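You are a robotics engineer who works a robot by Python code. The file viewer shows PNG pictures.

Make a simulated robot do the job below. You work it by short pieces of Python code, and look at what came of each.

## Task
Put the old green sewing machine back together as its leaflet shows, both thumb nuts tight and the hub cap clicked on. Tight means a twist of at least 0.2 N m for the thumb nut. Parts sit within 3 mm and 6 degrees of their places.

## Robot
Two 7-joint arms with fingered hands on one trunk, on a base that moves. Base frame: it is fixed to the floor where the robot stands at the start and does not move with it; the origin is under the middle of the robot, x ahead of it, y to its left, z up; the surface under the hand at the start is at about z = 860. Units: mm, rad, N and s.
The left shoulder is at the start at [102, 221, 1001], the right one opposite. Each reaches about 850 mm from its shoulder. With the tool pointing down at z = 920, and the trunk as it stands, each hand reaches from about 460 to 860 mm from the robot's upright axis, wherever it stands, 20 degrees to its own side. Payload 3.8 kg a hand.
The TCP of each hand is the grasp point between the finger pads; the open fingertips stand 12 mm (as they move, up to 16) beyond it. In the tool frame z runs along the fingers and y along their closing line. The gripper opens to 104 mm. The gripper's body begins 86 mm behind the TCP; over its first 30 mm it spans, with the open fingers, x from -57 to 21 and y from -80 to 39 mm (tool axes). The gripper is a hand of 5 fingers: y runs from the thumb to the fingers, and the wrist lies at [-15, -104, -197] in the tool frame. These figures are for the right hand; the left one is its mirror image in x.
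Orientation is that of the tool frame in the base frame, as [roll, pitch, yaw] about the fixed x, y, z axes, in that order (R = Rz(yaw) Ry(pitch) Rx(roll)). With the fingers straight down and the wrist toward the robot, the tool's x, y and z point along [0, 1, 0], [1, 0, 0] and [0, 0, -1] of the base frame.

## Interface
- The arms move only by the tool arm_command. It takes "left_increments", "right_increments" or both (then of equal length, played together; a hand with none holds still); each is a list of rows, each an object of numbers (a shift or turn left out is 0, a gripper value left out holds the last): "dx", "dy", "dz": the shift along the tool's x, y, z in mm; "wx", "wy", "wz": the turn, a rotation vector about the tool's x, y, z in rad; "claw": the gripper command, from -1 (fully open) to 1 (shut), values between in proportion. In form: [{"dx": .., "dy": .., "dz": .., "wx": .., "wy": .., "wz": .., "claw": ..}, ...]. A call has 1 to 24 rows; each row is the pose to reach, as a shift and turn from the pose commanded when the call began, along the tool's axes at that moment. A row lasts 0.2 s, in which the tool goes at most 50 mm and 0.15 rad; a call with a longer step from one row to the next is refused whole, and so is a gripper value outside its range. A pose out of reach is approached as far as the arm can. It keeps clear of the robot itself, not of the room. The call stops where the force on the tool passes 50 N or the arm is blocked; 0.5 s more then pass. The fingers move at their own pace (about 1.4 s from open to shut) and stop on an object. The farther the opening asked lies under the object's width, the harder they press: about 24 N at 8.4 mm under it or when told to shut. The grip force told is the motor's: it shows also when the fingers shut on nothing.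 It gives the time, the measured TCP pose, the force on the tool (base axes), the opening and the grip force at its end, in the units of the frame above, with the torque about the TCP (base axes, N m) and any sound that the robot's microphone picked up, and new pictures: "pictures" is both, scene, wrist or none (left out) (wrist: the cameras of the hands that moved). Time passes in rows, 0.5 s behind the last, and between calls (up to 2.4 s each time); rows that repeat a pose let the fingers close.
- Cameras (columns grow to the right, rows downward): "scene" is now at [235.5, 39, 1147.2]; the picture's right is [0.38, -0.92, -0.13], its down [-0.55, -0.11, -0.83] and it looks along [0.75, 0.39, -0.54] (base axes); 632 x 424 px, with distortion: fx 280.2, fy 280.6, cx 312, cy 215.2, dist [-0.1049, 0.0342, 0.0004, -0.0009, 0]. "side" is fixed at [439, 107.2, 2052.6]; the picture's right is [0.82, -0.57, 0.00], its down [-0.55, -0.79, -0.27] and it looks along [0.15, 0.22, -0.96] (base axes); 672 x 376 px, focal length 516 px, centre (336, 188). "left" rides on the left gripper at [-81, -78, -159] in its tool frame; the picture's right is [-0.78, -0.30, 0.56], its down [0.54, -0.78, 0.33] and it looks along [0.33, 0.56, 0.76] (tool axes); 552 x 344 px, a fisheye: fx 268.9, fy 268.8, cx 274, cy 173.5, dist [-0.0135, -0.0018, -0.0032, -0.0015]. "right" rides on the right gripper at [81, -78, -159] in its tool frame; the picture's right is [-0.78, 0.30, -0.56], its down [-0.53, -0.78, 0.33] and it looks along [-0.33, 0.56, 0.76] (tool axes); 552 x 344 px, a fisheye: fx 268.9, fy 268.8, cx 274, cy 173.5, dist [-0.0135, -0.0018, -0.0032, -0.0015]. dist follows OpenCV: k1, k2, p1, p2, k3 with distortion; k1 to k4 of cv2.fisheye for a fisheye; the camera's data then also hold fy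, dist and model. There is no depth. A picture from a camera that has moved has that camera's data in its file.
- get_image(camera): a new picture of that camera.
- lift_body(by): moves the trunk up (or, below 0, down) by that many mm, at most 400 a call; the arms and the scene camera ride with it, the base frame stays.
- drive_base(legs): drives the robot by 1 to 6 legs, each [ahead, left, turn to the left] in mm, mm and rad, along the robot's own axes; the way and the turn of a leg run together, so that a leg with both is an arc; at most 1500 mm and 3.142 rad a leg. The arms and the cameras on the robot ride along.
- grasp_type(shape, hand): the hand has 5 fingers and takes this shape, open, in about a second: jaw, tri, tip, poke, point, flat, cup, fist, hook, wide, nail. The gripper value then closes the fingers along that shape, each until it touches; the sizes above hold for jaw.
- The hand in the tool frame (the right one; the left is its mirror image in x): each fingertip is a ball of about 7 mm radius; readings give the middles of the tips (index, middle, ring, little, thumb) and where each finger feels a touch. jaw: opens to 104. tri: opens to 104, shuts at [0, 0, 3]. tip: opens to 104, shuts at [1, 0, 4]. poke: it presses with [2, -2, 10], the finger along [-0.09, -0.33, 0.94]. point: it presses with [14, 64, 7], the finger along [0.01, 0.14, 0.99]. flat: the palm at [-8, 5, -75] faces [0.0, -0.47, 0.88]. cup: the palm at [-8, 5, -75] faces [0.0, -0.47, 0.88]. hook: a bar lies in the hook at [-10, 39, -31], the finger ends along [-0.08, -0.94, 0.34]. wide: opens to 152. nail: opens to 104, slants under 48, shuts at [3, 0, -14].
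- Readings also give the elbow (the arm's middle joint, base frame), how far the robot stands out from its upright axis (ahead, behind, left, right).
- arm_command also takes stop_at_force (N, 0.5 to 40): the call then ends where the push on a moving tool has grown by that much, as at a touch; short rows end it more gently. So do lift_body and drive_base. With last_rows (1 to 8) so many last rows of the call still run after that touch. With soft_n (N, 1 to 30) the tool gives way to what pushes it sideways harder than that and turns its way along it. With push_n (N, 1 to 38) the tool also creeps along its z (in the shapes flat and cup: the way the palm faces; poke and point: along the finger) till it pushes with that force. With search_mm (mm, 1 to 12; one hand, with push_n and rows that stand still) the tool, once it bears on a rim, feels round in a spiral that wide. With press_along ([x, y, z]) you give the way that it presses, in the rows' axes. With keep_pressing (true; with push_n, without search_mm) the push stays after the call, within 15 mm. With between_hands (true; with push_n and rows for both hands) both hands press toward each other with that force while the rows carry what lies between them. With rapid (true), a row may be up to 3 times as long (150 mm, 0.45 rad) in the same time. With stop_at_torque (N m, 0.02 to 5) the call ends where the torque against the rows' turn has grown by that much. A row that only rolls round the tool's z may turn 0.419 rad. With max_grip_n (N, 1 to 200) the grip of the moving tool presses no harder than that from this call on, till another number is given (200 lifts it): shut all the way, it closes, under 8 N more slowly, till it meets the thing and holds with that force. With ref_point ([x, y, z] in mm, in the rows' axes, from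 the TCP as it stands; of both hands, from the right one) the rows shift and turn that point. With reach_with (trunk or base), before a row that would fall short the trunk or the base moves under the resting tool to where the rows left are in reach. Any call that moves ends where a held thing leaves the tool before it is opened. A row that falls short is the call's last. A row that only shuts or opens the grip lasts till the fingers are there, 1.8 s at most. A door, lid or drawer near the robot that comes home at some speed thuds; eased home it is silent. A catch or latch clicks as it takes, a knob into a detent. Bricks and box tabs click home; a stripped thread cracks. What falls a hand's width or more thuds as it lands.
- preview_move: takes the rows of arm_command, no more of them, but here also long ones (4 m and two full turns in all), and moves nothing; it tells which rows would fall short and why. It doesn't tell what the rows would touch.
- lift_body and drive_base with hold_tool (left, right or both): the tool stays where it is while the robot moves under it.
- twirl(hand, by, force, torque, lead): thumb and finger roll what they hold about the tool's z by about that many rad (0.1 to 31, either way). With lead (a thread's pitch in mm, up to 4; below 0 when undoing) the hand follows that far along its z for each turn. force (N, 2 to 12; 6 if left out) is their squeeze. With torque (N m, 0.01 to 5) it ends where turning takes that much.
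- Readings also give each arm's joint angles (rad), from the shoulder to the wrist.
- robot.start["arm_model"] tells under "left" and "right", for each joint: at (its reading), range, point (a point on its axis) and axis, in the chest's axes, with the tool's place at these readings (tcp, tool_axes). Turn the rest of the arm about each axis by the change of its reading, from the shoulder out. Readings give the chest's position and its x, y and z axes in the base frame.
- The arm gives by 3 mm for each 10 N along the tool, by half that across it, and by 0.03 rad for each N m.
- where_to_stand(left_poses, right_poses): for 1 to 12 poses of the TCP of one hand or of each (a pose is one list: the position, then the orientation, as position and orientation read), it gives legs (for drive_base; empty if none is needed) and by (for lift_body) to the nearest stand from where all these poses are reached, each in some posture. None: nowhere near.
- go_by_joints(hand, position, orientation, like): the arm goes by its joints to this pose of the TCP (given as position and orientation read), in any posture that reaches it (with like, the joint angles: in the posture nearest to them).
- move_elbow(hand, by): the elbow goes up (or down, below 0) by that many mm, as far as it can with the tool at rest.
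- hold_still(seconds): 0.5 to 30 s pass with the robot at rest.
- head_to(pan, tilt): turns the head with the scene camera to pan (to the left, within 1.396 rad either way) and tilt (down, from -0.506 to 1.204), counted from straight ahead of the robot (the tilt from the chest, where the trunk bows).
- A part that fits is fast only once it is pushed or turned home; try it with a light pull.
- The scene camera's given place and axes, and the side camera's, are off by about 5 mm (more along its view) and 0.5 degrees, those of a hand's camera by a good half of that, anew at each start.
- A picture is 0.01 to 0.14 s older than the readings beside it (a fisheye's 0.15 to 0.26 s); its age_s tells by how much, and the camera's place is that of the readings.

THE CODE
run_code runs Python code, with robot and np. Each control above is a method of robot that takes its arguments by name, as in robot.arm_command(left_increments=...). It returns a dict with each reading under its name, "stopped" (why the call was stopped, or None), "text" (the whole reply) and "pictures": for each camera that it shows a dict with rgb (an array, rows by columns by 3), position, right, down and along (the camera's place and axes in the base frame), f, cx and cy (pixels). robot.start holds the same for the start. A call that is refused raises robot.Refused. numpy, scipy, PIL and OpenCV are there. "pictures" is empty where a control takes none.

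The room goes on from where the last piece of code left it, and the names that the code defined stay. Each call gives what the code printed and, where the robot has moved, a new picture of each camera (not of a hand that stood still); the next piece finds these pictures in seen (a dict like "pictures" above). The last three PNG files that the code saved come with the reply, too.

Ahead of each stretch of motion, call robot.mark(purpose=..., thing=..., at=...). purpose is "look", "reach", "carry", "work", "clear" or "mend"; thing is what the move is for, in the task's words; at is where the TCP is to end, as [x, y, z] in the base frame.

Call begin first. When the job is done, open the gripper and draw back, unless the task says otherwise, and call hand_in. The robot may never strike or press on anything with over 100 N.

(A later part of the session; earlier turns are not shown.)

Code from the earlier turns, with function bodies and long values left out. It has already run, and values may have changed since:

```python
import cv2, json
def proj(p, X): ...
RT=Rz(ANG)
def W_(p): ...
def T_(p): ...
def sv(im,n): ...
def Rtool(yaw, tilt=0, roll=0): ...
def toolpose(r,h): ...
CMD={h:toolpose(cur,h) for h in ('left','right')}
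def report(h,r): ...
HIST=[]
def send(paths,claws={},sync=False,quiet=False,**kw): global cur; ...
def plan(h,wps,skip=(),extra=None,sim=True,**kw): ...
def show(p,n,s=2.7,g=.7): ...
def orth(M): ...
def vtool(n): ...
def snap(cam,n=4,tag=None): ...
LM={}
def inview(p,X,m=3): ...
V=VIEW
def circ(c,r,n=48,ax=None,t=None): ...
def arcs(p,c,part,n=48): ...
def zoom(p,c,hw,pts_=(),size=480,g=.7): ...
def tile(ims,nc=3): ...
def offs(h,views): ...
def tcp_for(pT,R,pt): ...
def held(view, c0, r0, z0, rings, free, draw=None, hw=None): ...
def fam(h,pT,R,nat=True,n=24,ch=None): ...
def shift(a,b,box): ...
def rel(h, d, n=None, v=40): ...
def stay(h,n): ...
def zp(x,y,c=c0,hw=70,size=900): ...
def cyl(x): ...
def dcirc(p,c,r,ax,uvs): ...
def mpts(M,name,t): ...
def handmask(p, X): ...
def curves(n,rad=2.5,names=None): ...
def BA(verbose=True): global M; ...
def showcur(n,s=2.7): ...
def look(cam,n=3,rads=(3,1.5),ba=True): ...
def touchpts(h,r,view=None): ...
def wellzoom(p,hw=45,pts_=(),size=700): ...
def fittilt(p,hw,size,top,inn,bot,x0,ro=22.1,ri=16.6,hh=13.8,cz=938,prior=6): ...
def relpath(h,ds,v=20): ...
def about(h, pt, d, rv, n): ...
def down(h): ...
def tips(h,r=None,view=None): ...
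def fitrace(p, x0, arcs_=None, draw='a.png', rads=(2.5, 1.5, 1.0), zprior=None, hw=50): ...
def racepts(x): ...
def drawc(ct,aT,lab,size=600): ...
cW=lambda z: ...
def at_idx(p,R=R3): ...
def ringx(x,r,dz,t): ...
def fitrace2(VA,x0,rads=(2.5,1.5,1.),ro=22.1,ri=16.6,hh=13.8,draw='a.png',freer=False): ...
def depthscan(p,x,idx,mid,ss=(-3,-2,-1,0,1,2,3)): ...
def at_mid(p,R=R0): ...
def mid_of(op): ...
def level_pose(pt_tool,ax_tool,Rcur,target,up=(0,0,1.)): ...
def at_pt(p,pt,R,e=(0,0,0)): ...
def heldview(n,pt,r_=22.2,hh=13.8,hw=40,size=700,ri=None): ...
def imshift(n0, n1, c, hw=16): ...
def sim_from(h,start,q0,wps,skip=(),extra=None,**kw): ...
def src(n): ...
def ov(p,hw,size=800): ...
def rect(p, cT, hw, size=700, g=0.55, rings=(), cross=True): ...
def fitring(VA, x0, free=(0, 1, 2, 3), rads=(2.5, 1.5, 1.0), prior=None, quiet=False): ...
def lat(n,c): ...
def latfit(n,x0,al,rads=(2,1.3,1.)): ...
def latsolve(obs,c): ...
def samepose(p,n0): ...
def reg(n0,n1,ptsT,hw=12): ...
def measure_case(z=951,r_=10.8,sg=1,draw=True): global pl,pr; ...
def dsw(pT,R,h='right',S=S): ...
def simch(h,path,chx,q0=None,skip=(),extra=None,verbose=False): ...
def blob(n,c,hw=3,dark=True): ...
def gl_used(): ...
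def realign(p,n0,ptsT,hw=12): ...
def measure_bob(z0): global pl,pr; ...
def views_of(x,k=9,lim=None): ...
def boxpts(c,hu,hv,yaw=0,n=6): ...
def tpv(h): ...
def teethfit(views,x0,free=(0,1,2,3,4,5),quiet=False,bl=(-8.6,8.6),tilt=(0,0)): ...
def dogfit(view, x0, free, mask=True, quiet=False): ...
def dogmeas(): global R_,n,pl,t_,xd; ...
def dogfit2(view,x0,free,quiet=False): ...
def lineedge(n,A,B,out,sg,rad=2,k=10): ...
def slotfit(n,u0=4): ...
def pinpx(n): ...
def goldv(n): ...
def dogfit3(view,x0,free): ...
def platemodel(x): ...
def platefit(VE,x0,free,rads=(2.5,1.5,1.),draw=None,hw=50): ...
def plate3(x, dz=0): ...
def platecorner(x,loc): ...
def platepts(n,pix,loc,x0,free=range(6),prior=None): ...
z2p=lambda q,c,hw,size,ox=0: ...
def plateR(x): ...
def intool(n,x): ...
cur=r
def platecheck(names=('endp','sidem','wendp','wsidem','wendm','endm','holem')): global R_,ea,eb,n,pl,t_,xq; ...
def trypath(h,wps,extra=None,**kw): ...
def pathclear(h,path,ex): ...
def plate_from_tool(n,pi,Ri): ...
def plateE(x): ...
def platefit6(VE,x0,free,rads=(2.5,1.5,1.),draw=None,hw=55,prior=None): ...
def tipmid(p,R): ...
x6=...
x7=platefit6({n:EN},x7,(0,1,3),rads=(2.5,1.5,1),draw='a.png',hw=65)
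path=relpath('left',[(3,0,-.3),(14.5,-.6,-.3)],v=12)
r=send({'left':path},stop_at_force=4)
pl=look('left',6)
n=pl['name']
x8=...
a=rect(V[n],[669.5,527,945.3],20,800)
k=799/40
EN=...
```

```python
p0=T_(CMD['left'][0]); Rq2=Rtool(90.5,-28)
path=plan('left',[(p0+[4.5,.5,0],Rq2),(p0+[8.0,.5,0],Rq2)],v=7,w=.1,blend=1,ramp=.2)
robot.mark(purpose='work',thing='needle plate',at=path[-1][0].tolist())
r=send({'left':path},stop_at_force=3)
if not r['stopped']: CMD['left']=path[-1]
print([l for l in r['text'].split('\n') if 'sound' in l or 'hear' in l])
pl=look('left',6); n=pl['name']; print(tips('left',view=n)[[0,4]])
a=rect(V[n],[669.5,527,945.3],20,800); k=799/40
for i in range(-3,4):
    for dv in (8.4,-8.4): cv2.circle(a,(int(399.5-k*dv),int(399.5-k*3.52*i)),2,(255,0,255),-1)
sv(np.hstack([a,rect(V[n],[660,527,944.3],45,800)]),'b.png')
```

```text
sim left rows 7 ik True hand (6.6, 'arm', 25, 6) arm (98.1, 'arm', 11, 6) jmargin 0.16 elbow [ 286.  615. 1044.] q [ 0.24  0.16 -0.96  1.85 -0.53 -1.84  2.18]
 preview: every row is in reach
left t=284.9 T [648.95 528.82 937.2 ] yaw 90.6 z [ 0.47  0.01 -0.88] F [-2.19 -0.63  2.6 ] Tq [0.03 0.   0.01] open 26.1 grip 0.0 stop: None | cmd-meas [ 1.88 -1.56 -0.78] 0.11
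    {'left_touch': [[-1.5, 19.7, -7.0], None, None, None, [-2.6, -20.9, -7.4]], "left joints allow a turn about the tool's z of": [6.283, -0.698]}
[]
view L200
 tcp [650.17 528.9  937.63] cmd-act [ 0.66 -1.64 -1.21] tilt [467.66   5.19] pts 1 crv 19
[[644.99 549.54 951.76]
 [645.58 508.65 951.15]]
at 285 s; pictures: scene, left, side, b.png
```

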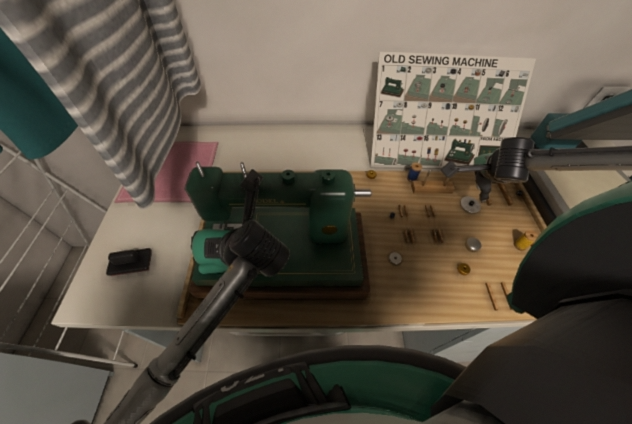

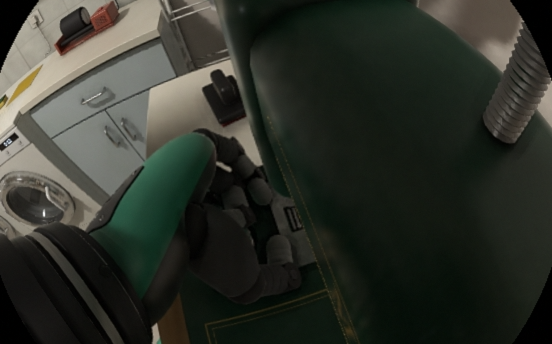

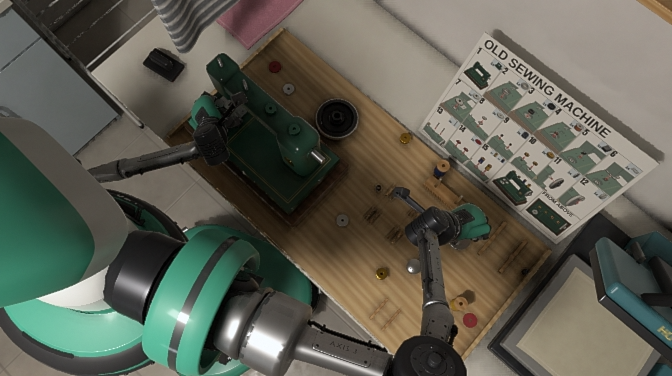

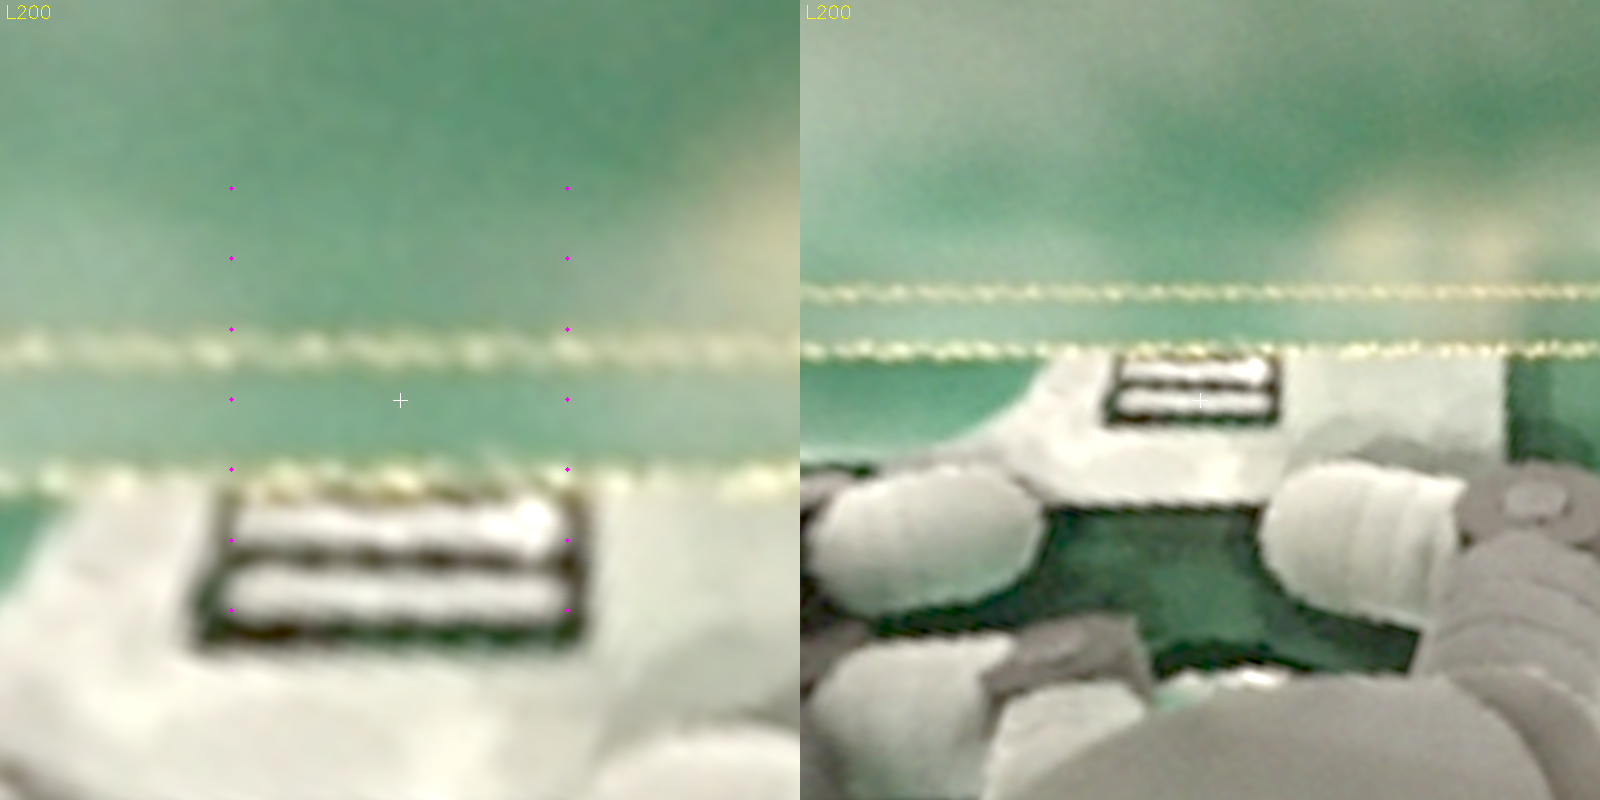

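```python
p0=T_(CMD['left'][0])
path=plan('left',[(p0+[-10,0,3],Rq2),(p0+[-45,8,22],Rq2)],v=70,blend=8,ramp=.3)
robot.mark(purpose='clear',thing='needle plate',at=path[-1][0].tolist())
r=send({'left':path})
if not r['stopped']: CMD['left']=path[-1]
pl=look('left',6); n=pl['name']
x9=np.array([669.6,527,944.25,90,0,0]); x9=platefit6({n:['endm','wendm','wsidep','wsidem','sidep','holem',('endp',range(6,10)),('sidem',range(0,4))]},x9,(0,1,3),rads=(3,1.5,1),draw='a.png',hw=55)
sv(rect(V[n],[660,527,944.3],50,900),'b.png')
```

```text
sim left rows 6 ik True hand (8.6, 'arm', 25, 0) arm (101.6, 'arm', 11, 0) jmargin 0.08 elbow [ 255.  633. 1042.] q [ 0.17  0.26 -0.97  2.05 -0.55 -1.93  2.16]
 preview: every row is in reach
left t=286.5 T [605.49 536.13 958.8 ] yaw 90.4 z [ 0.47  0.01 -0.88] F [-0.02 -0.1  -0.8 ] Tq [ 0.03 -0.02 -0.01] open 27.1 grip 0.1 stop: None | cmd-meas [ 0.34 -0.87 -0.38] 0.1
    {"left joints allow a turn about the tool's z of": [2.967, -0.524]}
view L201
 tcp [607.97 536.16 958.44] cmd-act [-2.14 -0.9  -0.01] tilt [467.2    4.43] pts 1 crv 45
[671.05 527.71 944.25  90.37   0.     0.  ] n 58 med 0.20
at 287 s; pictures: scene, left, side, a.png, b.png
```

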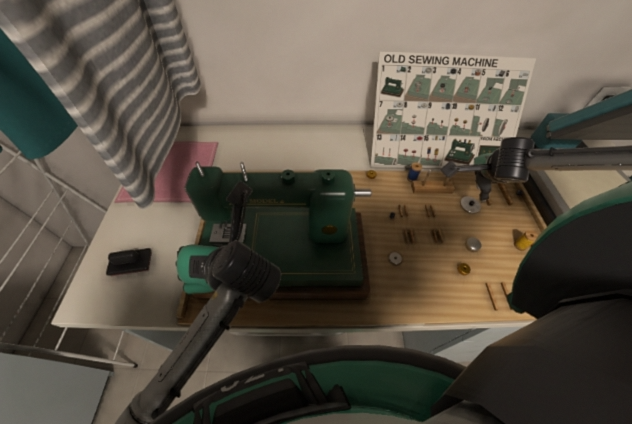

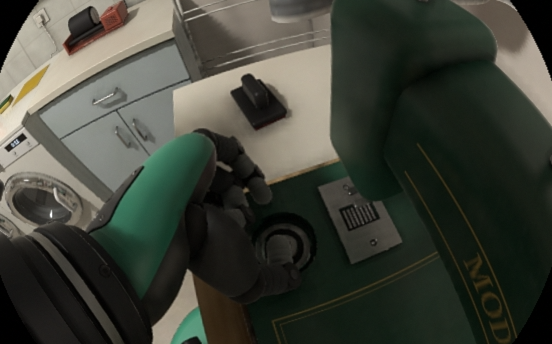

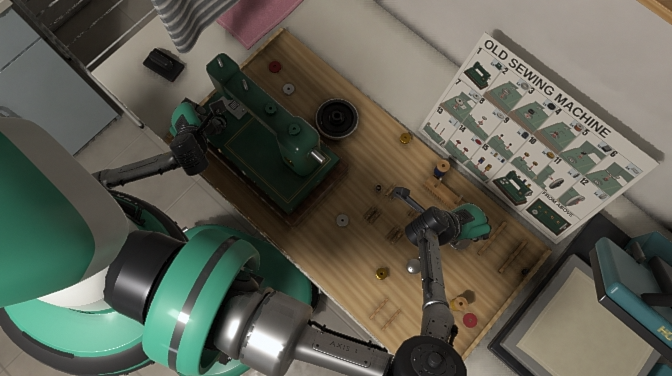

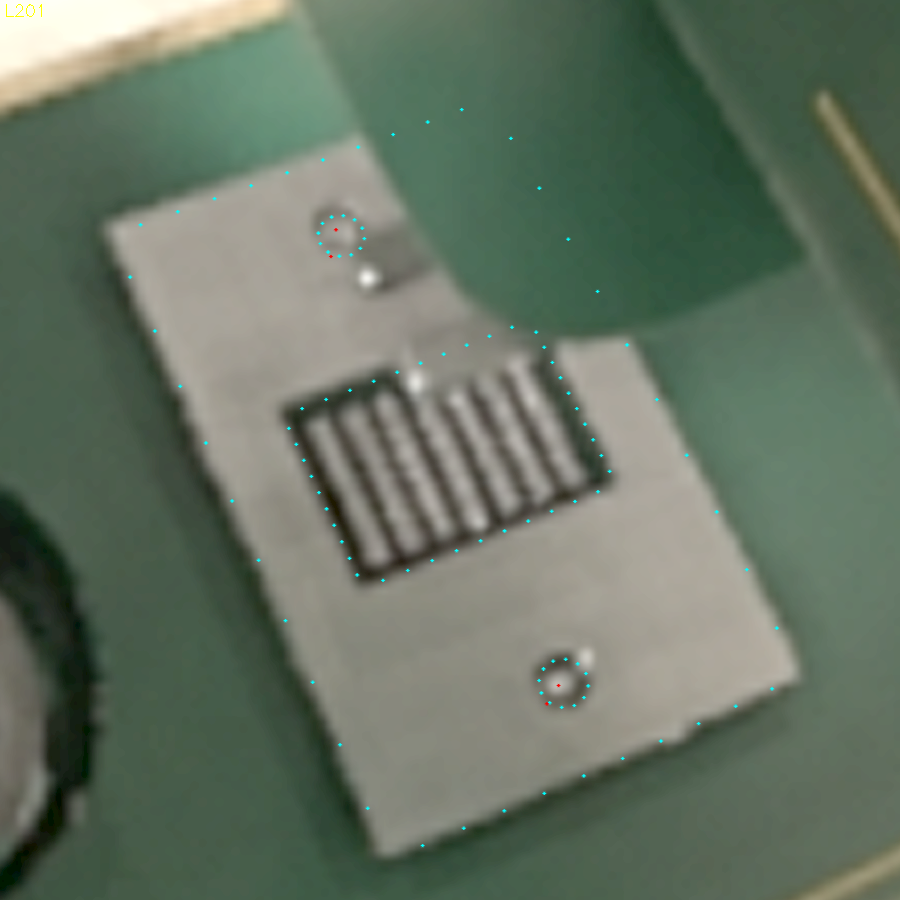

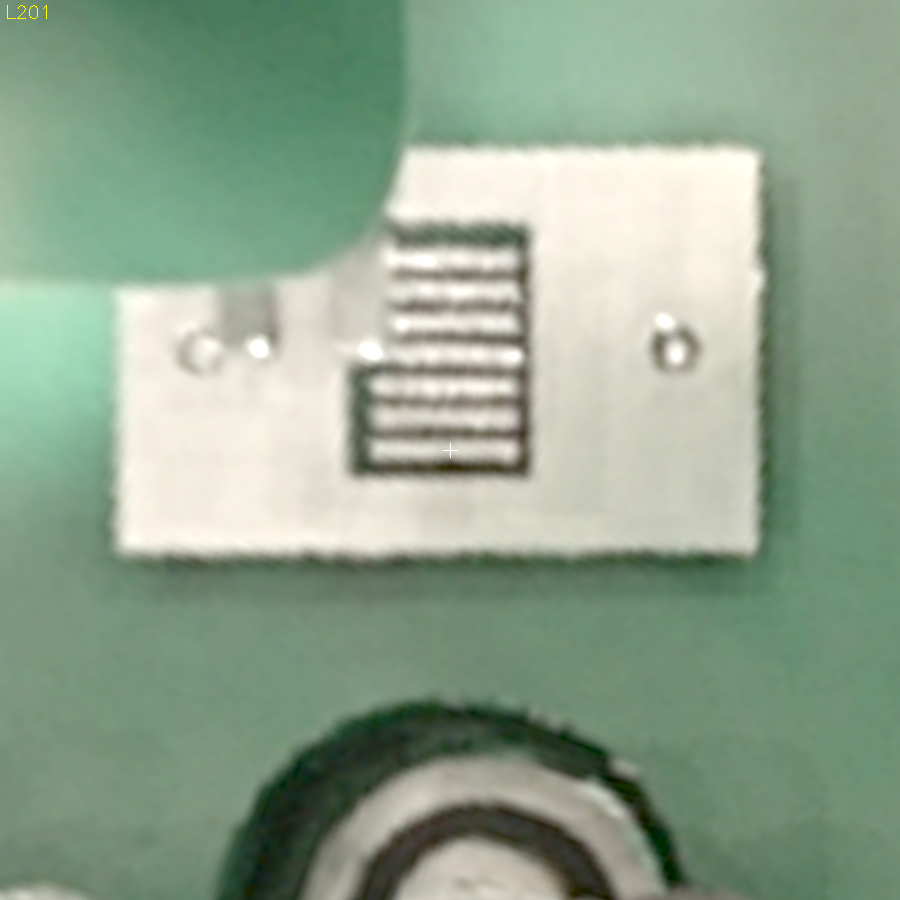

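```python
EN=['endm','wendm','wsidep','wsidem','sidep','holem',('endp',range(4,10)),('sidem',range(0,5)),('wendp',[6,7,8,9])]
for fr in ((0,1,2,3),(0,1,3,4),(0,1,2,3,4),(0,1,2,3,4,5)): y=platefit6({n:EN},x9,fr,rads=(2,1.5,1))
dogfit3(n,[670.5,527.3,945.3,0,0,0],(0,1,3))
ps=snap('scene',8); pd=snap('side',8)
sv(np.hstack([zoom(ps,proj(ps,W_([669.6,527,944])),25,[],700),zoom(pd,proj(pd,W_([669.6,527,944])),25,[],700)]),'a.png')
```

```text
[669.85 526.86 948.11  90.12   0.     0.  ] n 70 med 0.18
[671.08 527.76 944.25  89.95  -3.03   0.  ] n 62 med 0.20
[669.82 526.83 948.2   90.18   0.37   0.  ] n 70 med 0.18
[669.89 526.89 948.01  90.24   0.21   0.26] n 70 med 0.18
L201 [670.3  527.29 945.3   -0.49   0.     0.  ] rms 0.60
view S202
view D203
at 287 s; pictures: a.png
```

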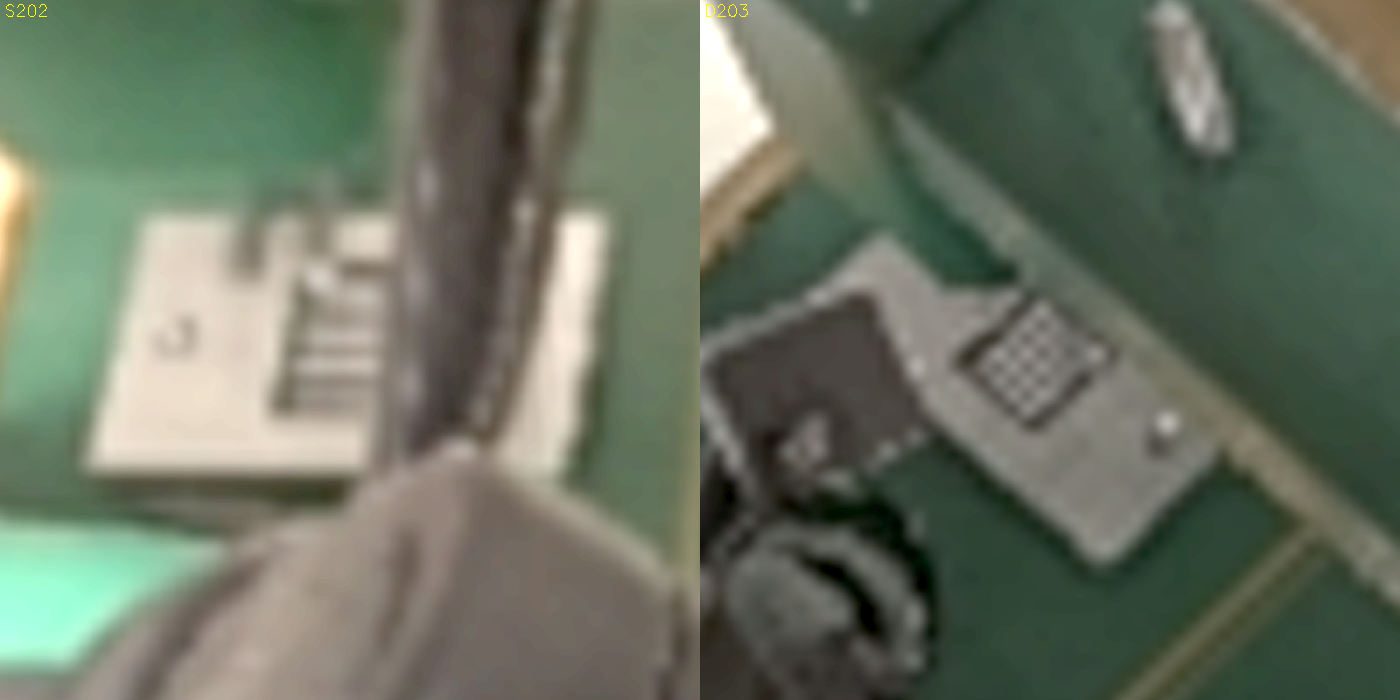

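```python
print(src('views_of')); print(LM.get('plate'))
print(T_(np.array(V['L201']['position'])),T_(np.array(V['L200']['position'])),T_(np.array(V['S202']['position'])))
c=np.array([559,136,874.])
out=[]
for k,p in V.items():
    if k[0] not in 'RL': continue
    if not inview(p,W_(c),5): continue
    d=T_(np.array(p['position']))-c; out.append((round(np.degrees(np.arctan2(d[2],np.hypot(d[0],d[1])))),round(np.linalg.norm(d)),k))
print(sorted(out))
```

```text
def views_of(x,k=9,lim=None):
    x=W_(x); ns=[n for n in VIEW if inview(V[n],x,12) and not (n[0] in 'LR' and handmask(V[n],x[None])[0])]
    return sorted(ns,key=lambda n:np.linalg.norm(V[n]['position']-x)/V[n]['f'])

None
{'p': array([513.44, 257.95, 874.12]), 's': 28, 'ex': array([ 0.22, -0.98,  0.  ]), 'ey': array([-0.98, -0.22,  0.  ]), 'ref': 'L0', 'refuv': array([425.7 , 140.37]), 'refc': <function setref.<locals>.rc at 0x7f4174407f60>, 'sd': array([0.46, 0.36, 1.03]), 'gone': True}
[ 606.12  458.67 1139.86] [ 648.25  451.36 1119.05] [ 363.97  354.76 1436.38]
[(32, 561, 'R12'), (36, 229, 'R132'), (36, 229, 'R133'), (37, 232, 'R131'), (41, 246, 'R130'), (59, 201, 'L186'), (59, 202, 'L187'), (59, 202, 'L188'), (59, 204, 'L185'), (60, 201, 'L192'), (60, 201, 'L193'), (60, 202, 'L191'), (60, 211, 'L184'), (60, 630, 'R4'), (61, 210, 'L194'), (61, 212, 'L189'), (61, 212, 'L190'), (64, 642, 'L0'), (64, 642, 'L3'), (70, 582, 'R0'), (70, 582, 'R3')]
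at 287 s; pictures: none, as the robot has not moved
```

```python
sv(tile([zoom(V[k],proj(V[k],W_([559,136,874.])),55,[],800,.7) for k in ('R132','R133','R130','L184')],2),'a.png')
```

```text
at 287 s; pictures: a.png
```

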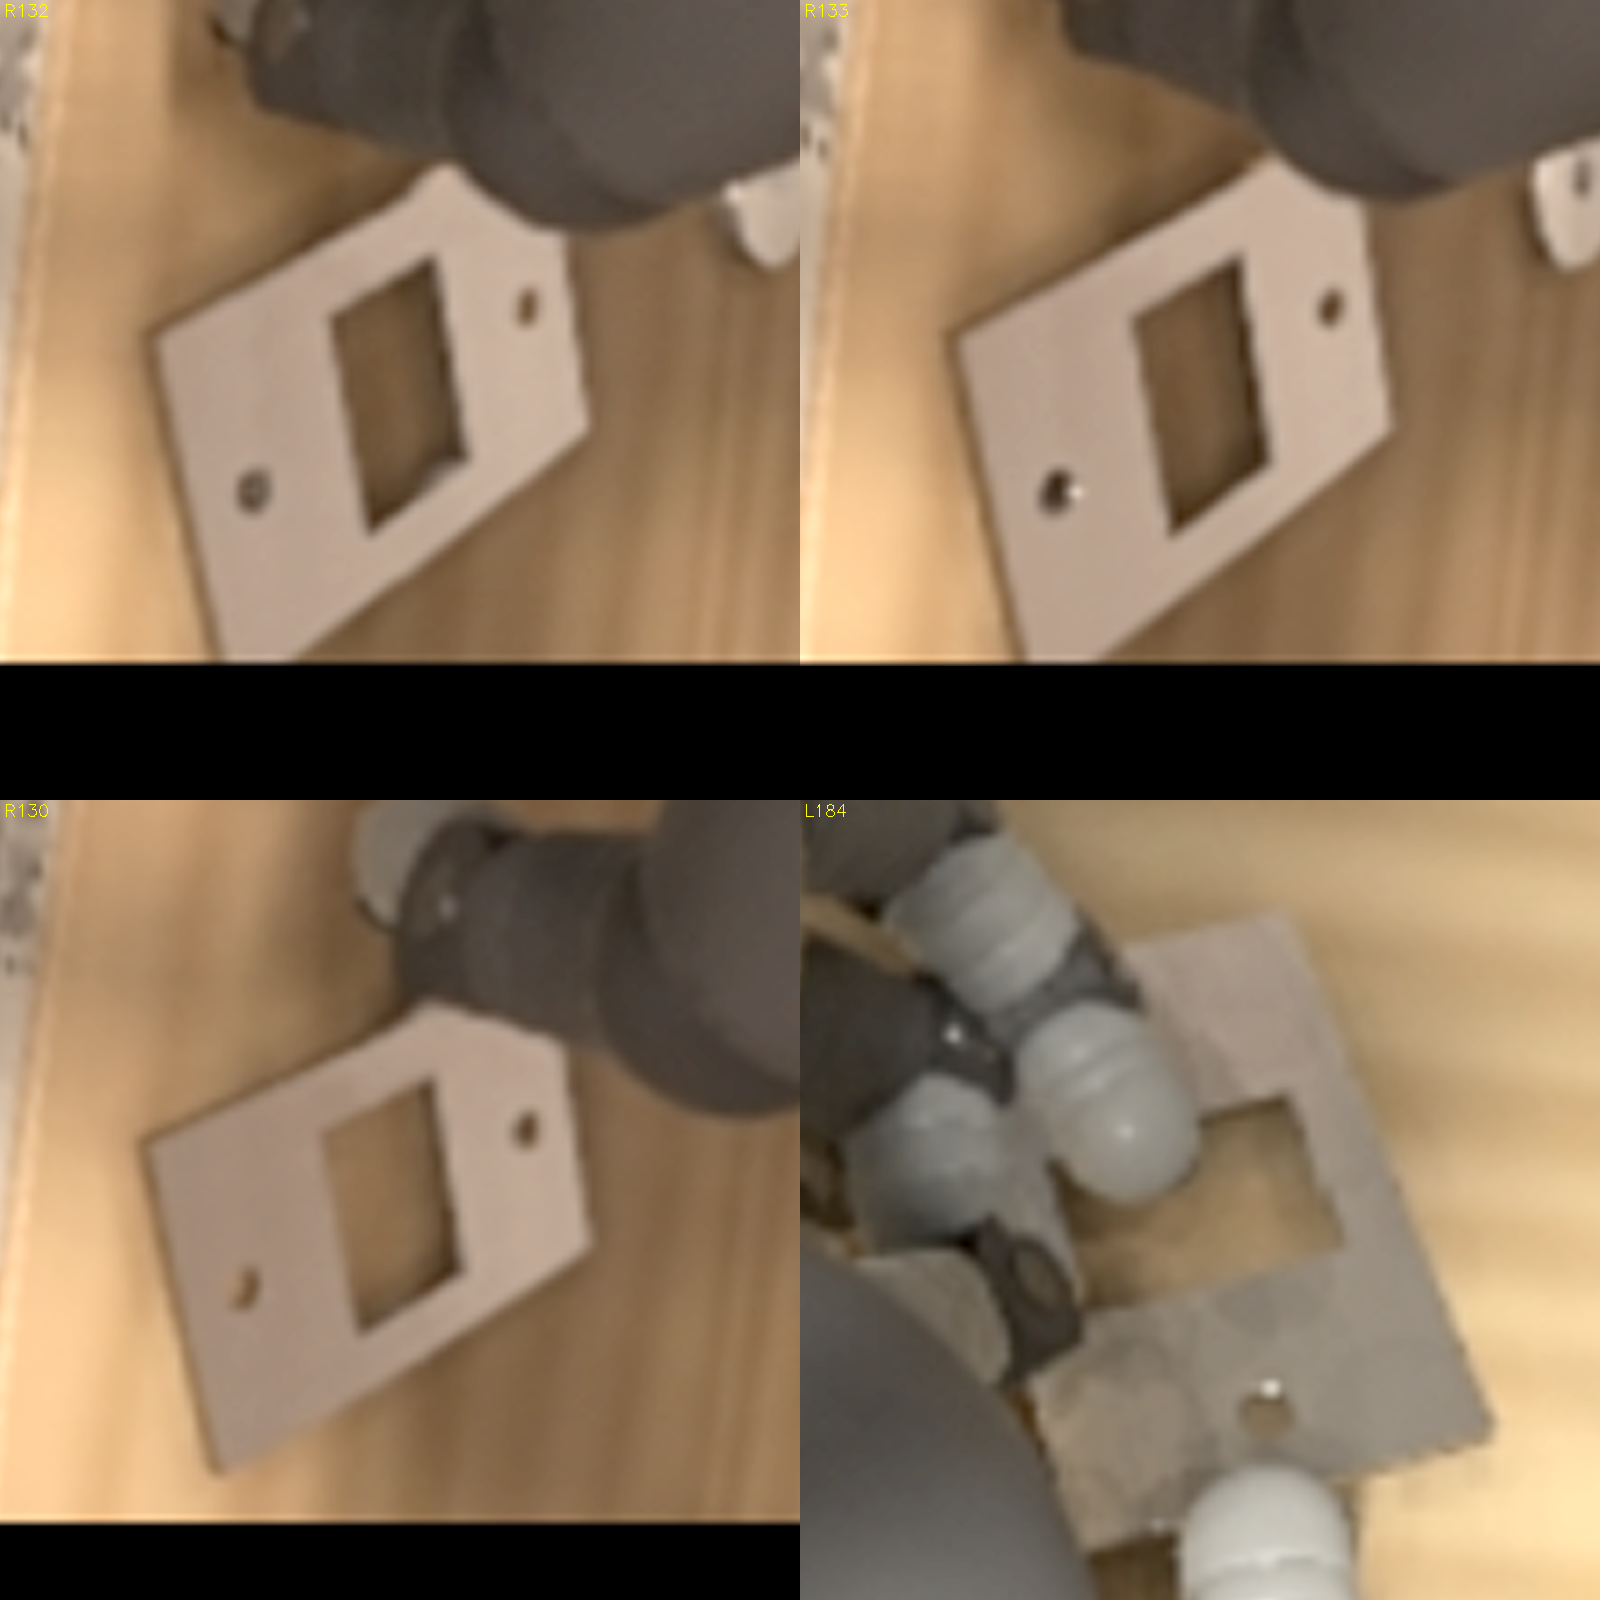

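```python
def ypr(R):
    M_=RT.T@R; y=M_[:,1]; yaw=np.degrees(np.arctan2(y[1],y[0])); roll=-np.degrees(np.arcsin(y[2]))
    R0=Rtool(yaw); w=R0.T@R; return round(yaw,1),round(np.degrees(np.arctan2(w[0,2],w[2,2])),1),round(roll,1)
last=None
for k,p in V.items():
    if k[0] in 'LR' and 'tool' in p and int(k[1:])>=100:
        t,R=vtool(k); s=(k[0],(T_(t)/15).round().tolist())
        if s!=last: print(k,T_(t).round(),ypr(R),'cam',T_(np.array(p['position'])).round(),'chestz',p.get('rd',{}).get('chest position',[0,0,0])[2],'well px',proj(p,W_([605.5,527,942])).round())
        last=s
print([k for k in cur.keys()])
```

```text
)) cam [ 437.  685. 1150.] chestz 1350.1 well px [391.  41.]
R125 [605. 527. 954.] (np.float64(71.7), np.float64(-20.0), np.float64(0.3)) cam [ 455.  493. 1079.] chestz 1350.4 well px [256. 222.]
L126 [539. 736. 989.] (np.float64(-19.7), np.float64(0.1), np.float64(-0.5)) cam [ 437.  684. 1150.] chestz 1350.4 well px [391.  41.]
R127 [605. 527. 988.] (np.float64(71.7), np.float64(-20.0), np.float64(0.4)) cam [ 455.  494. 1113.] chestz 1384.4 well px [226. 222.]
L128 [ 539.  735. 1024.] (np.float64(-19.7), np.float64(0.1), np.float64(-0.6)) cam [ 437.  684. 1185.] chestz 1384.4 well px [398.  62.]
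R130 [525. 200. 911.] (np.float64(71.7), np.float64(-20.0), np.float64(0.2)) cam [ 375.  166. 1035.] chestz 1384.0 well px [343.  12.]
R131 [525. 201. 890.] (np.float64(72.2), np.float64(-19.9), np.float64(-1.7)) cam [ 375.  161. 1012.] chestz 1384.0 well px [350.  12.]
R134 [605. 528. 955.] (np.float64(72.2), np.float64(-19.9), np.float64(-1.7)) cam [ 455.  489. 1077.] chestz 1384.3 well px [254. 224.]
L136 [ 539.  734. 1024.] (np.float64(-19.7), np.float64(0.0), np.float64(-0.6)) cam [ 436.  683. 1185.] chestz 1384.3 well px [397.  63.]
R137 [606. 528. 946.] (np.float64(72.1), np.float64(-19.9), np.float64(-1.7)) cam [ 456.  489. 1068.] chestz 1384.3 well px [263. 223.]
L138 [ 539.  734. 1024.] (np.float64(-19.7), np.float64(0.0), np.float64(-0.5)) cam [ 437.  683. 1185.] chestz 1384.3 well px [398.  63.]
R139 [604. 529. 944.] (np.float64(72.1), np.float64(-19.9), np.float64(-1.7)) cam [ 454.  490. 1066.] chestz 1384.3 well px [267. 224.]
L140 [ 539.  734. 1024.] (np.float64(-19.7), np.float64(0.0), np.float64(-0.5)) cam [ 437.  683. 1185.] chestz 1384.3 well px [398.  63.]
R141 [607. 529. 944.] (np.float64(72.2), np.float64(-19.9), np.float64(-1.7)) cam [ 457.  490. 1066.] chestz 1384.3 well px [264. 224.]
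L142 [ 539.  734. 1024.] (np.float64(-19.7), np.float64(0.0), np.float64(-0.6)) cam [ 437.  683. 1185.] chestz 1384.3 well px [398.  63.]
R143 [607. 528. 944.] (np.float64(72.2), np.float64(-19.9), np.float64(-1.7)) cam [ 457.  489. 1066.] chestz 1384.3 well px [264. 222.]
L144 [ 539.  734. 1024.] (np.float64(-19.7), np.float64(0.0), np.float64(-0.6)) cam [ 437.  683. 1185.] chestz 1384.3 well px [398.  63.]
R145 [606. 528. 945.] (np.float64(72.2), np.float64(-20.0), np.float64(-1.7)) cam [ 456.  489. 1067.] chestz 1384.3 well px [264. 223.]
L146 [ 539.  734. 1024.] (np.float64(-19.7), np.float64(0.0), np.float64(-0.6)) cam [ 436.  683. 1185.] chestz 1384.3 well px [398.  63.]
R147 [606. 528. 945.] (np.float64(72.2), np.float64(-19.9), np.float64(-1.7)) cam [ 455.  489. 1067.] chestz 1384.3 well px [265. 222.]
L148 [ 539.  734. 1024.] (np.float64(-19.7), np.float64(0.0), np.float64(-0.6)) cam [ 436.  683. 1185.] chestz 1384.3 well px [398.  63.]
R149 [605. 528. 946.] (np.float64(72.2), np.float64(-19.9), np.float64(-1.7)) cam [ 455.  489. 1068.] chestz 1384.3 well px [263. 223.]
L150 [ 539.  734. 1024.] (np.float64(-19.7), np.float64(0.0), np.float64(-0.6)) cam [ 437.  683. 1185.] chestz 1384.3 well px [398.  63.]
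R151 [606. 528. 946.] (np.float64(72.1), np.float64(-19.8), np.float64(-1.7)) cam [ 456.  489. 1068.] chestz 1384.3 well px [263. 222.]
L152 [ 539.  734. 1024.] (np.float64(-19.7), np.float64(0.0), np.float64(-0.6)) cam [ 437.  683. 1185.] chestz 1384.3 well px [398.  63.]
R153 [606. 529. 946.] (np.float64(72.1), np.float64(-19.9), np.float64(-1.8)) cam [ 456.  490. 1068.] chestz 1384.3 well px [262. 224.]
L154 [ 539.  734. 1024.] (np.float64(-19.7), np.float64(0.0), np.float64(-0.6)) cam [ 437.  683. 1185.] chestz 1384.3 well px [398.  63.]
R155 [607. 529. 946.] (np.float64(72.1), np.float64(-19.9), np.float64(-1.7)) cam [ 457.  490. 1068.] chestz 1384.3 well px [261. 224.]
L156 [ 539.  734. 1024.] (np.float64(-19.7), np.float64(0.0), np.float64(-0.6)) cam [ 437.  683. 1185.] chestz 1384.3 well px [398.  63.]
R157 [607. 529. 946.] (np.float64(72.2), np.float64(-19.9), np.float64(-1.7)) cam [ 457.  490. 1068.] chestz 1384.3 well px [261. 224.]
L158 [ 539.  734. 1024.] (np.float64(-19.7), np.float64(0.0), np.float64(-0.6)) cam [ 437.  683. 1185.] chestz 1384.3 well px [398.  63.]
R159 [606. 528. 946.] (np.float64(72.2), np.float64(-19.9), np.float64(-1.7)) cam [ 455.  489. 1068.] chestz 1384.3 well px [263. 223.]
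L160 [ 539.  734. 1024.] (np.float64(-19.7), np.float64(0.0), np.float64(-0.6)) cam [ 437.  683. 1185.] chestz 1384.3 well px [398.  63.]
R161 [606. 528. 946.] (np.float64(72.2), np.float64(-19.9), np.float64(-1.8)) cam [ 455.  489. 1068.] chestz 1384.3 well px [263. 223.]
L162 [ 539.  734. 1024.] (np.float64(-19.7), np.float64(0.0), np.float64(-0.6)) cam [ 437.  683. 1185.] chestz 1384.3 well px [398.  63.]
L163 [529. 435. 900.] (np.float64(92.5), np.float64(-44.7), np.float64(0.2)) cam [ 477.  356. 1074.] chestz 1384.2 well px [339.  98.]
R164 [793. -61. 934.] (np.float64(-10.5), np.float64(-20.0), np.float64(0.1)) cam [ 739.   83. 1059.] chestz 1384.2 well px [478. 214.]
L165 [527. 436. 885.] (np.float64(92.4), np.float64(-44.6), np.float64(0.2)) cam [ 476.  357. 1058.] chestz 1384.2 well px [346.  85.]
L172 [533. 437. 896.] (np.float64(89.9), np.float64(-34.1), np.float64(-0.2)) cam [ 511.  359. 1076.] chestz 1383.4 well px [326.  83.]
L173 [533. 437. 867.] (np.float64(89.9), np.float64(-34.1), np.float64(-0.2)) cam [ 511.  359. 1047.] chestz 1383.4 well px [329.  54.]
L177 [656. 527. 941.] (np.float64(91.2), np.float64(-33.9), np.float64(-1.5)) cam [ 636.  444. 1119.] chestz 1382.8 well px [211. 242.]
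L180 [663. 527. 937.] (np.float64(93.3), np.float64(-33.9), np.float64(-1.5)) cam [ 646.  444. 1115.] chestz 1382.8 well px [201. 240.]
L182 [644. 527. 938.] (np.float64(93.3), np.float64(-33.9), np.float64(-1.5)) cam [ 627.  444. 1116.] chestz 1382.8 well px [226. 235.]
L183 [658. 531. 938.] (np.float64(93.2), np.float64(-34.0), np.float64(-1.5)) cam [ 640.  447. 1116.] chestz 1382.8 well px [209. 243.]
L184 [538. 128. 878.] (np.float64(22.8), np.float64(-36.0), np.float64(-0.0)) cam [ 455.  124. 1057.] chestz 1383.2 well px [ -6. 110.]
L185 [537. 127. 869.] (np.float64(22.8), np.float64(-35.8), np.float64(-0.1)) cam [ 454.  123. 1048.] chestz 1383.2 well px [ -8. 106.]
L186 [538. 128. 867.] (np.float64(22.8), np.float64(-33.1), np.float64(-0.1)) cam [ 459.  116. 1047.] chestz 1383.2 well px [ -5. 114.]
L189 [537. 128. 879.] (np.float64(22.7), np.float64(-32.8), np.float64(0.0)) cam [ 459.  115. 1060.] chestz 1383.2 well px [ -1. 121.]
L191 [539. 123. 869.] (np.float64(22.7), np.float64(-31.9), np.float64(0.2)) cam [ 462.  108. 1050.] chestz 1324.9 well px [ -5. 120.]
L194 [540. 122. 878.] (np.float64(22.7), np.float64(-31.9), np.float64(0.2)) cam [ 463.  106. 1059.] chestz 1324.9 well px [ -2. 124.]
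L195 [645. 504. 949.] (np.float64(88.7), np.float64(-31.8), np.float64(-0.1)) cam [ 628.  427. 1130.] chestz 1324.5 well px [222. 218.]
L197 [660. 505. 940.] (np.float64(88.7), np.float64(-31.8), np.float64(-0.0)) cam [ 643.  428. 1121.] chestz 1324.5 well px [202. 220.]
L198 [628. 527. 939.] (np.float64(90.0), np.float64(-27.8), np.float64(-0.0)) cam [ 625.  450. 1120.] chestz 1324.7 well px [249. 233.]
L199 [642. 527. 938.] (np.float64(90.0), np.float64(-27.9), np.float64(-0.0)) cam [ 639.  450. 1119.] chestz 1324.7 well px [231. 238.]
L201 [608. 536. 958.] (np.float64(90.5), np.float64(-27.9), np.float64(-0.0)) cam [ 606.  459. 1140.] chestz 1324.6 well px [282. 244.]
['stopped', 'text', 'clock', 'left_position', 'left_orientation', 'left_wrist_force', 'left_torque', 'left_opening', 'left_finger_force', 'left_shape', 'left_fingertips', 'left_joint angles', 'left_elbow', 'right_position', 'right_orientation', 'right_wrist_force', 'right_torque', 'right_opening', 'right_finger_force', 'right_shape', 'right_fingertips', 'right_joint angles', 'right_elbow', "left joints allow a turn about the tool's z of", 'trunk travel left (down, up)', 'robot x, y, heading', 'stands out', 'chest position', 'chest axes', 'head pan, tilt', 'pictures']
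at 287 s; pictures: none, as the robot has not moved
```

```python
robot.mark(purpose='clear',thing='needle plate',at=(CMD['left'][0]+[0,0,58]).tolist())
r=robot.lift_body(by=58,hold_tool='right'); cur=r; HIST.append(r)
for h in ('left','right'): CMD[h]=toolpose(r,h); report(h,r)
print(r['chest position'],r['left_joint angles'],r['right_joint angles'],r['left_elbow'],r['right_elbow'])
pr=look('right',6); show(pr,'a.png',2.4)
```

```text
left t=288.1 T [ 606.03  537.14 1015.2 ] yaw 90.6 z [ 0.47  0.01 -0.88] F [-0.98 -0.7  -0.4 ] Tq [0.   0.   0.01] open 27.1 grip 0.1 stop: None | cmd-meas [0. 0. 0.] 0.0
right t=288.1 T [793.8  -61.57 933.4 ] yaw -10.4 z [-0.07 -0.34 -0.94] F [-0.12 -1.   -0.9 ] Tq [-0.07  0.01  0.02] open 25.9 grip 0.0 stop: None | cmd-meas [0. 0. 0.] 0.0
[169.6, 389.0, 1382.6] [0.122, 0.225, -0.932, 2.044, -0.59, -1.902, 2.115] [0.288, 1.508, -1.03, 1.742, 0.377, -0.871, 1.367] [103.1, 660.2, 1097.9] [503.5, 0.6, 1345.1]
view R204
 tcp [792.99 -61.44 934.1 ] cmd-act [ 0.81 -0.13 -0.7 ] tilt [ -65.72 -336.56] pts 4 crv 0
at 288 s; pictures: scene, left, side, a.png
```

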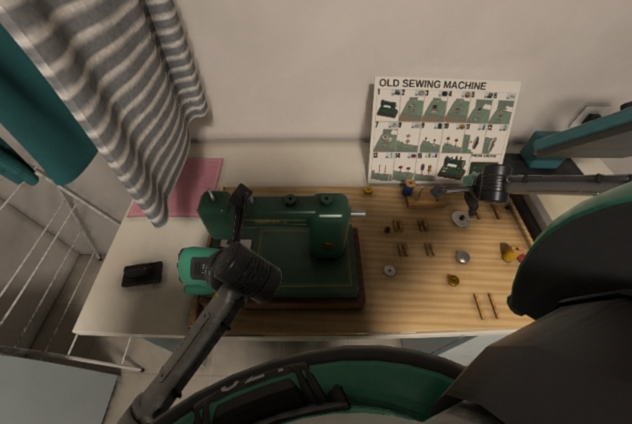

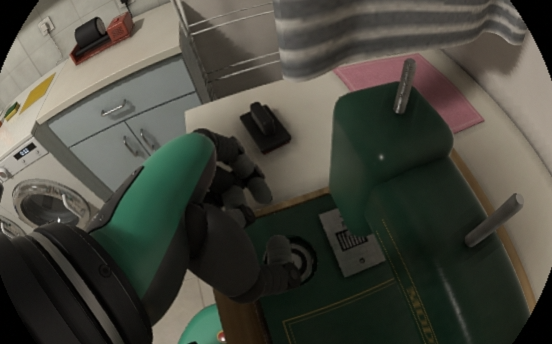

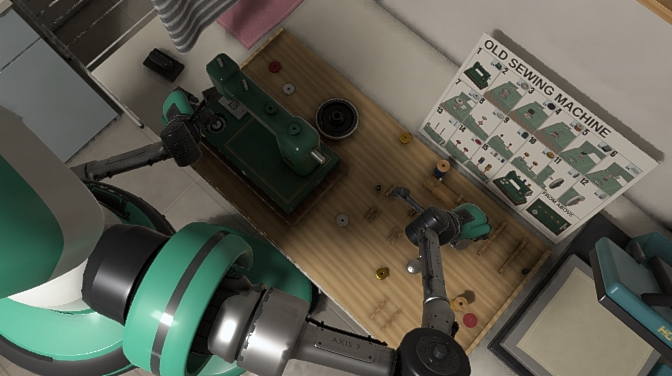

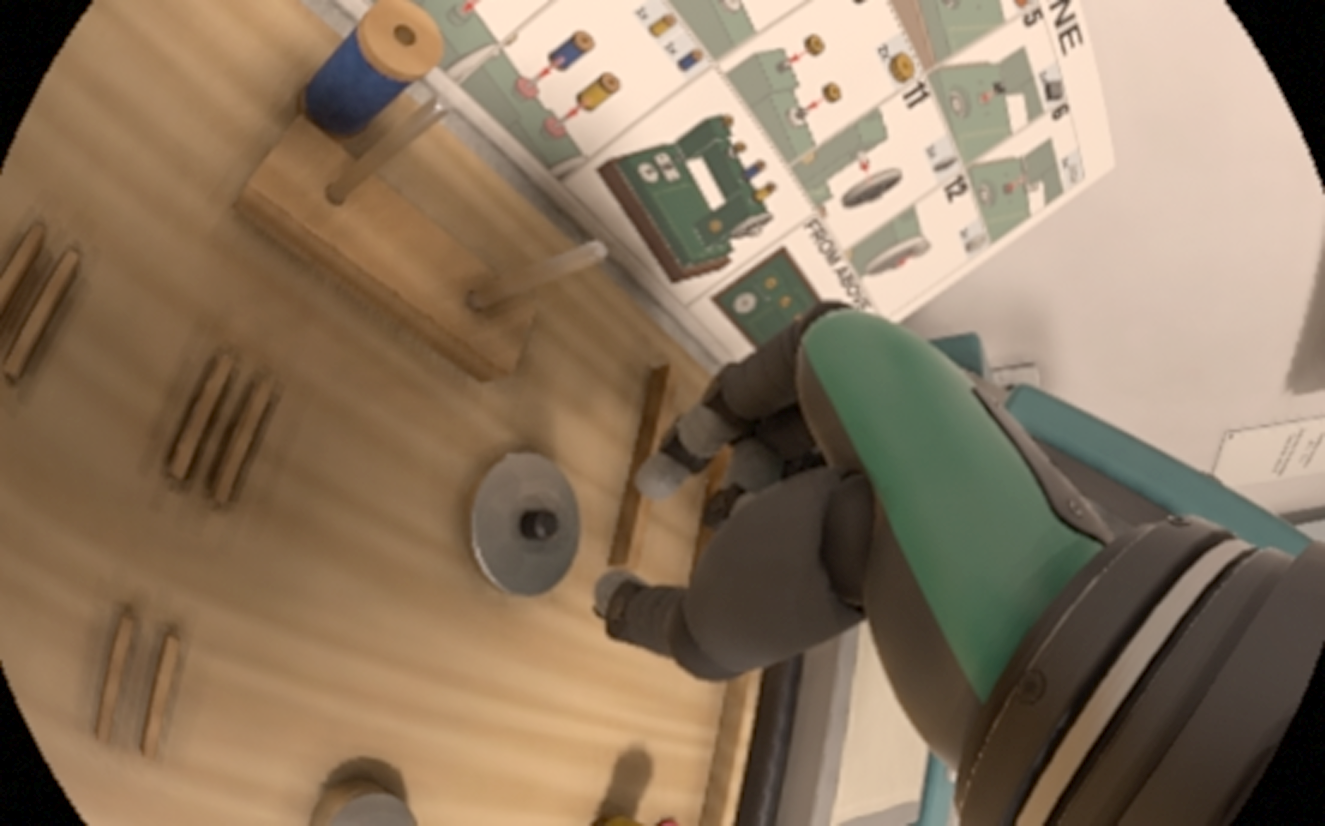

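```python
pl=look('left',6)
vs=['R204']+[k for k in views_of([796,-62,878]) if k not in('R204',)][:5]; print(vs)
sv(tile([zoom(V[k],proj(V[k],W_([796,-62,880])),34*V[k]['f']/np.linalg.norm(V[k]['position']-W_([796,-62,880])),[circ(W_([796,-62,875.5]),26.3),circ(W_([796,-62,888]),5.5)],560) for k in vs],3),'a.png')
```

```text
view L205
 tcp [ 606.42  535.5  1015.96] cmd-act [-0.39  1.64 -0.76] tilt [466.65   5.12] pts 2 crv 48
['R204', 'R164', 'L193', 'L192', 'L191', 'L194']
at 288 s; pictures: a.png
```

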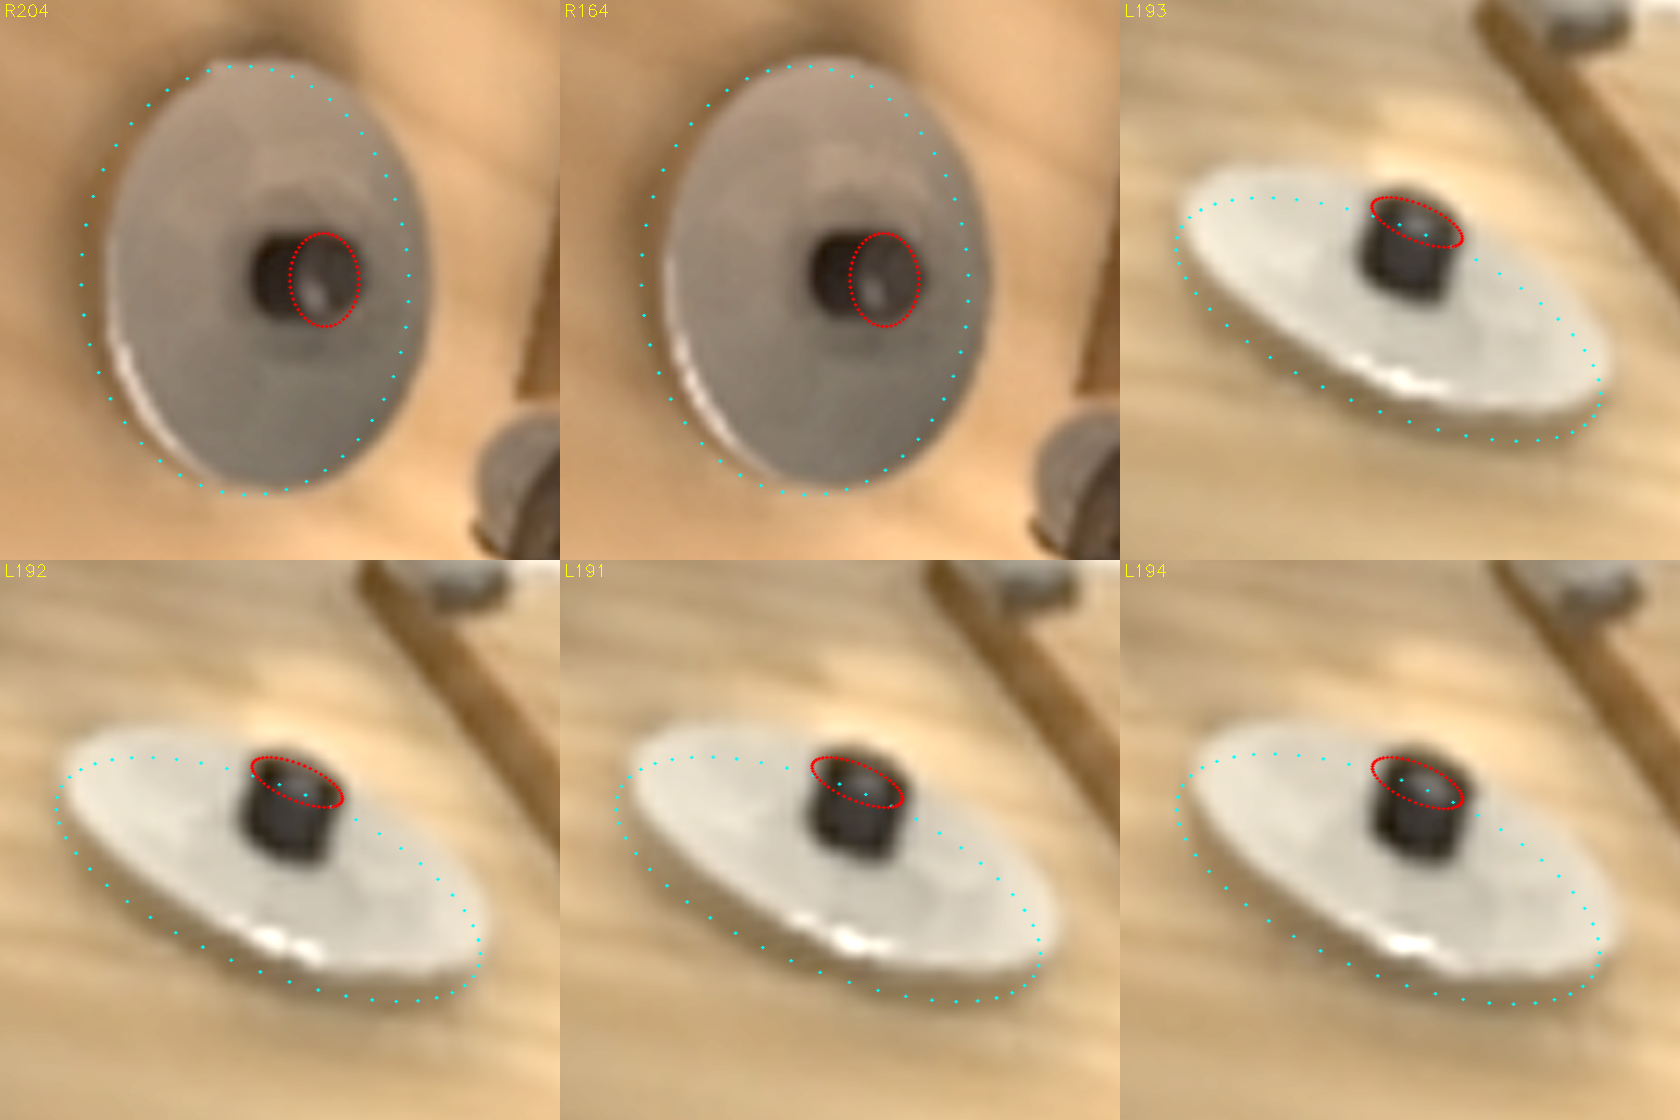

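```python
xc=fitring({'R204':[(0,360,0)],'L193':[(0,360,0)],'L194':[(0,360,0)]},[796,-62.5,879.5,26.3])
print(fitring({'R204':[(0,360,0)]},xc,(0,1,3)))
for zt in (888,889,890):
  pass
vs=['R204','L193','L194']
sv(tile([zoom(V[k],proj(V[k],W_([796,-62,882])),32*V[k]['f']/np.linalg.norm(V[k]['position']-W_([796,-62,880])),[circ(W_(xc[:3]),xc[3]),circ(W_([xc[0],xc[1],889]),5.5),circ(W_(xc[:3]),5.5),circ(W_([xc[0],xc[1],872.5]),xc[3])],800) for k in vs],2),'a.png')
```

```text
[796.77 -62.48 879.15  26.39] n 252 med 0.22 [('R204', 0.1), ('L193', -0.13), ('L194', -0.18)]
[796.78 -62.38 879.15  26.31] n 84 med 0.14 [('R204', 0.04)]
[796.78 -62.38 879.15  26.31]
at 288 s; pictures: a.png
```

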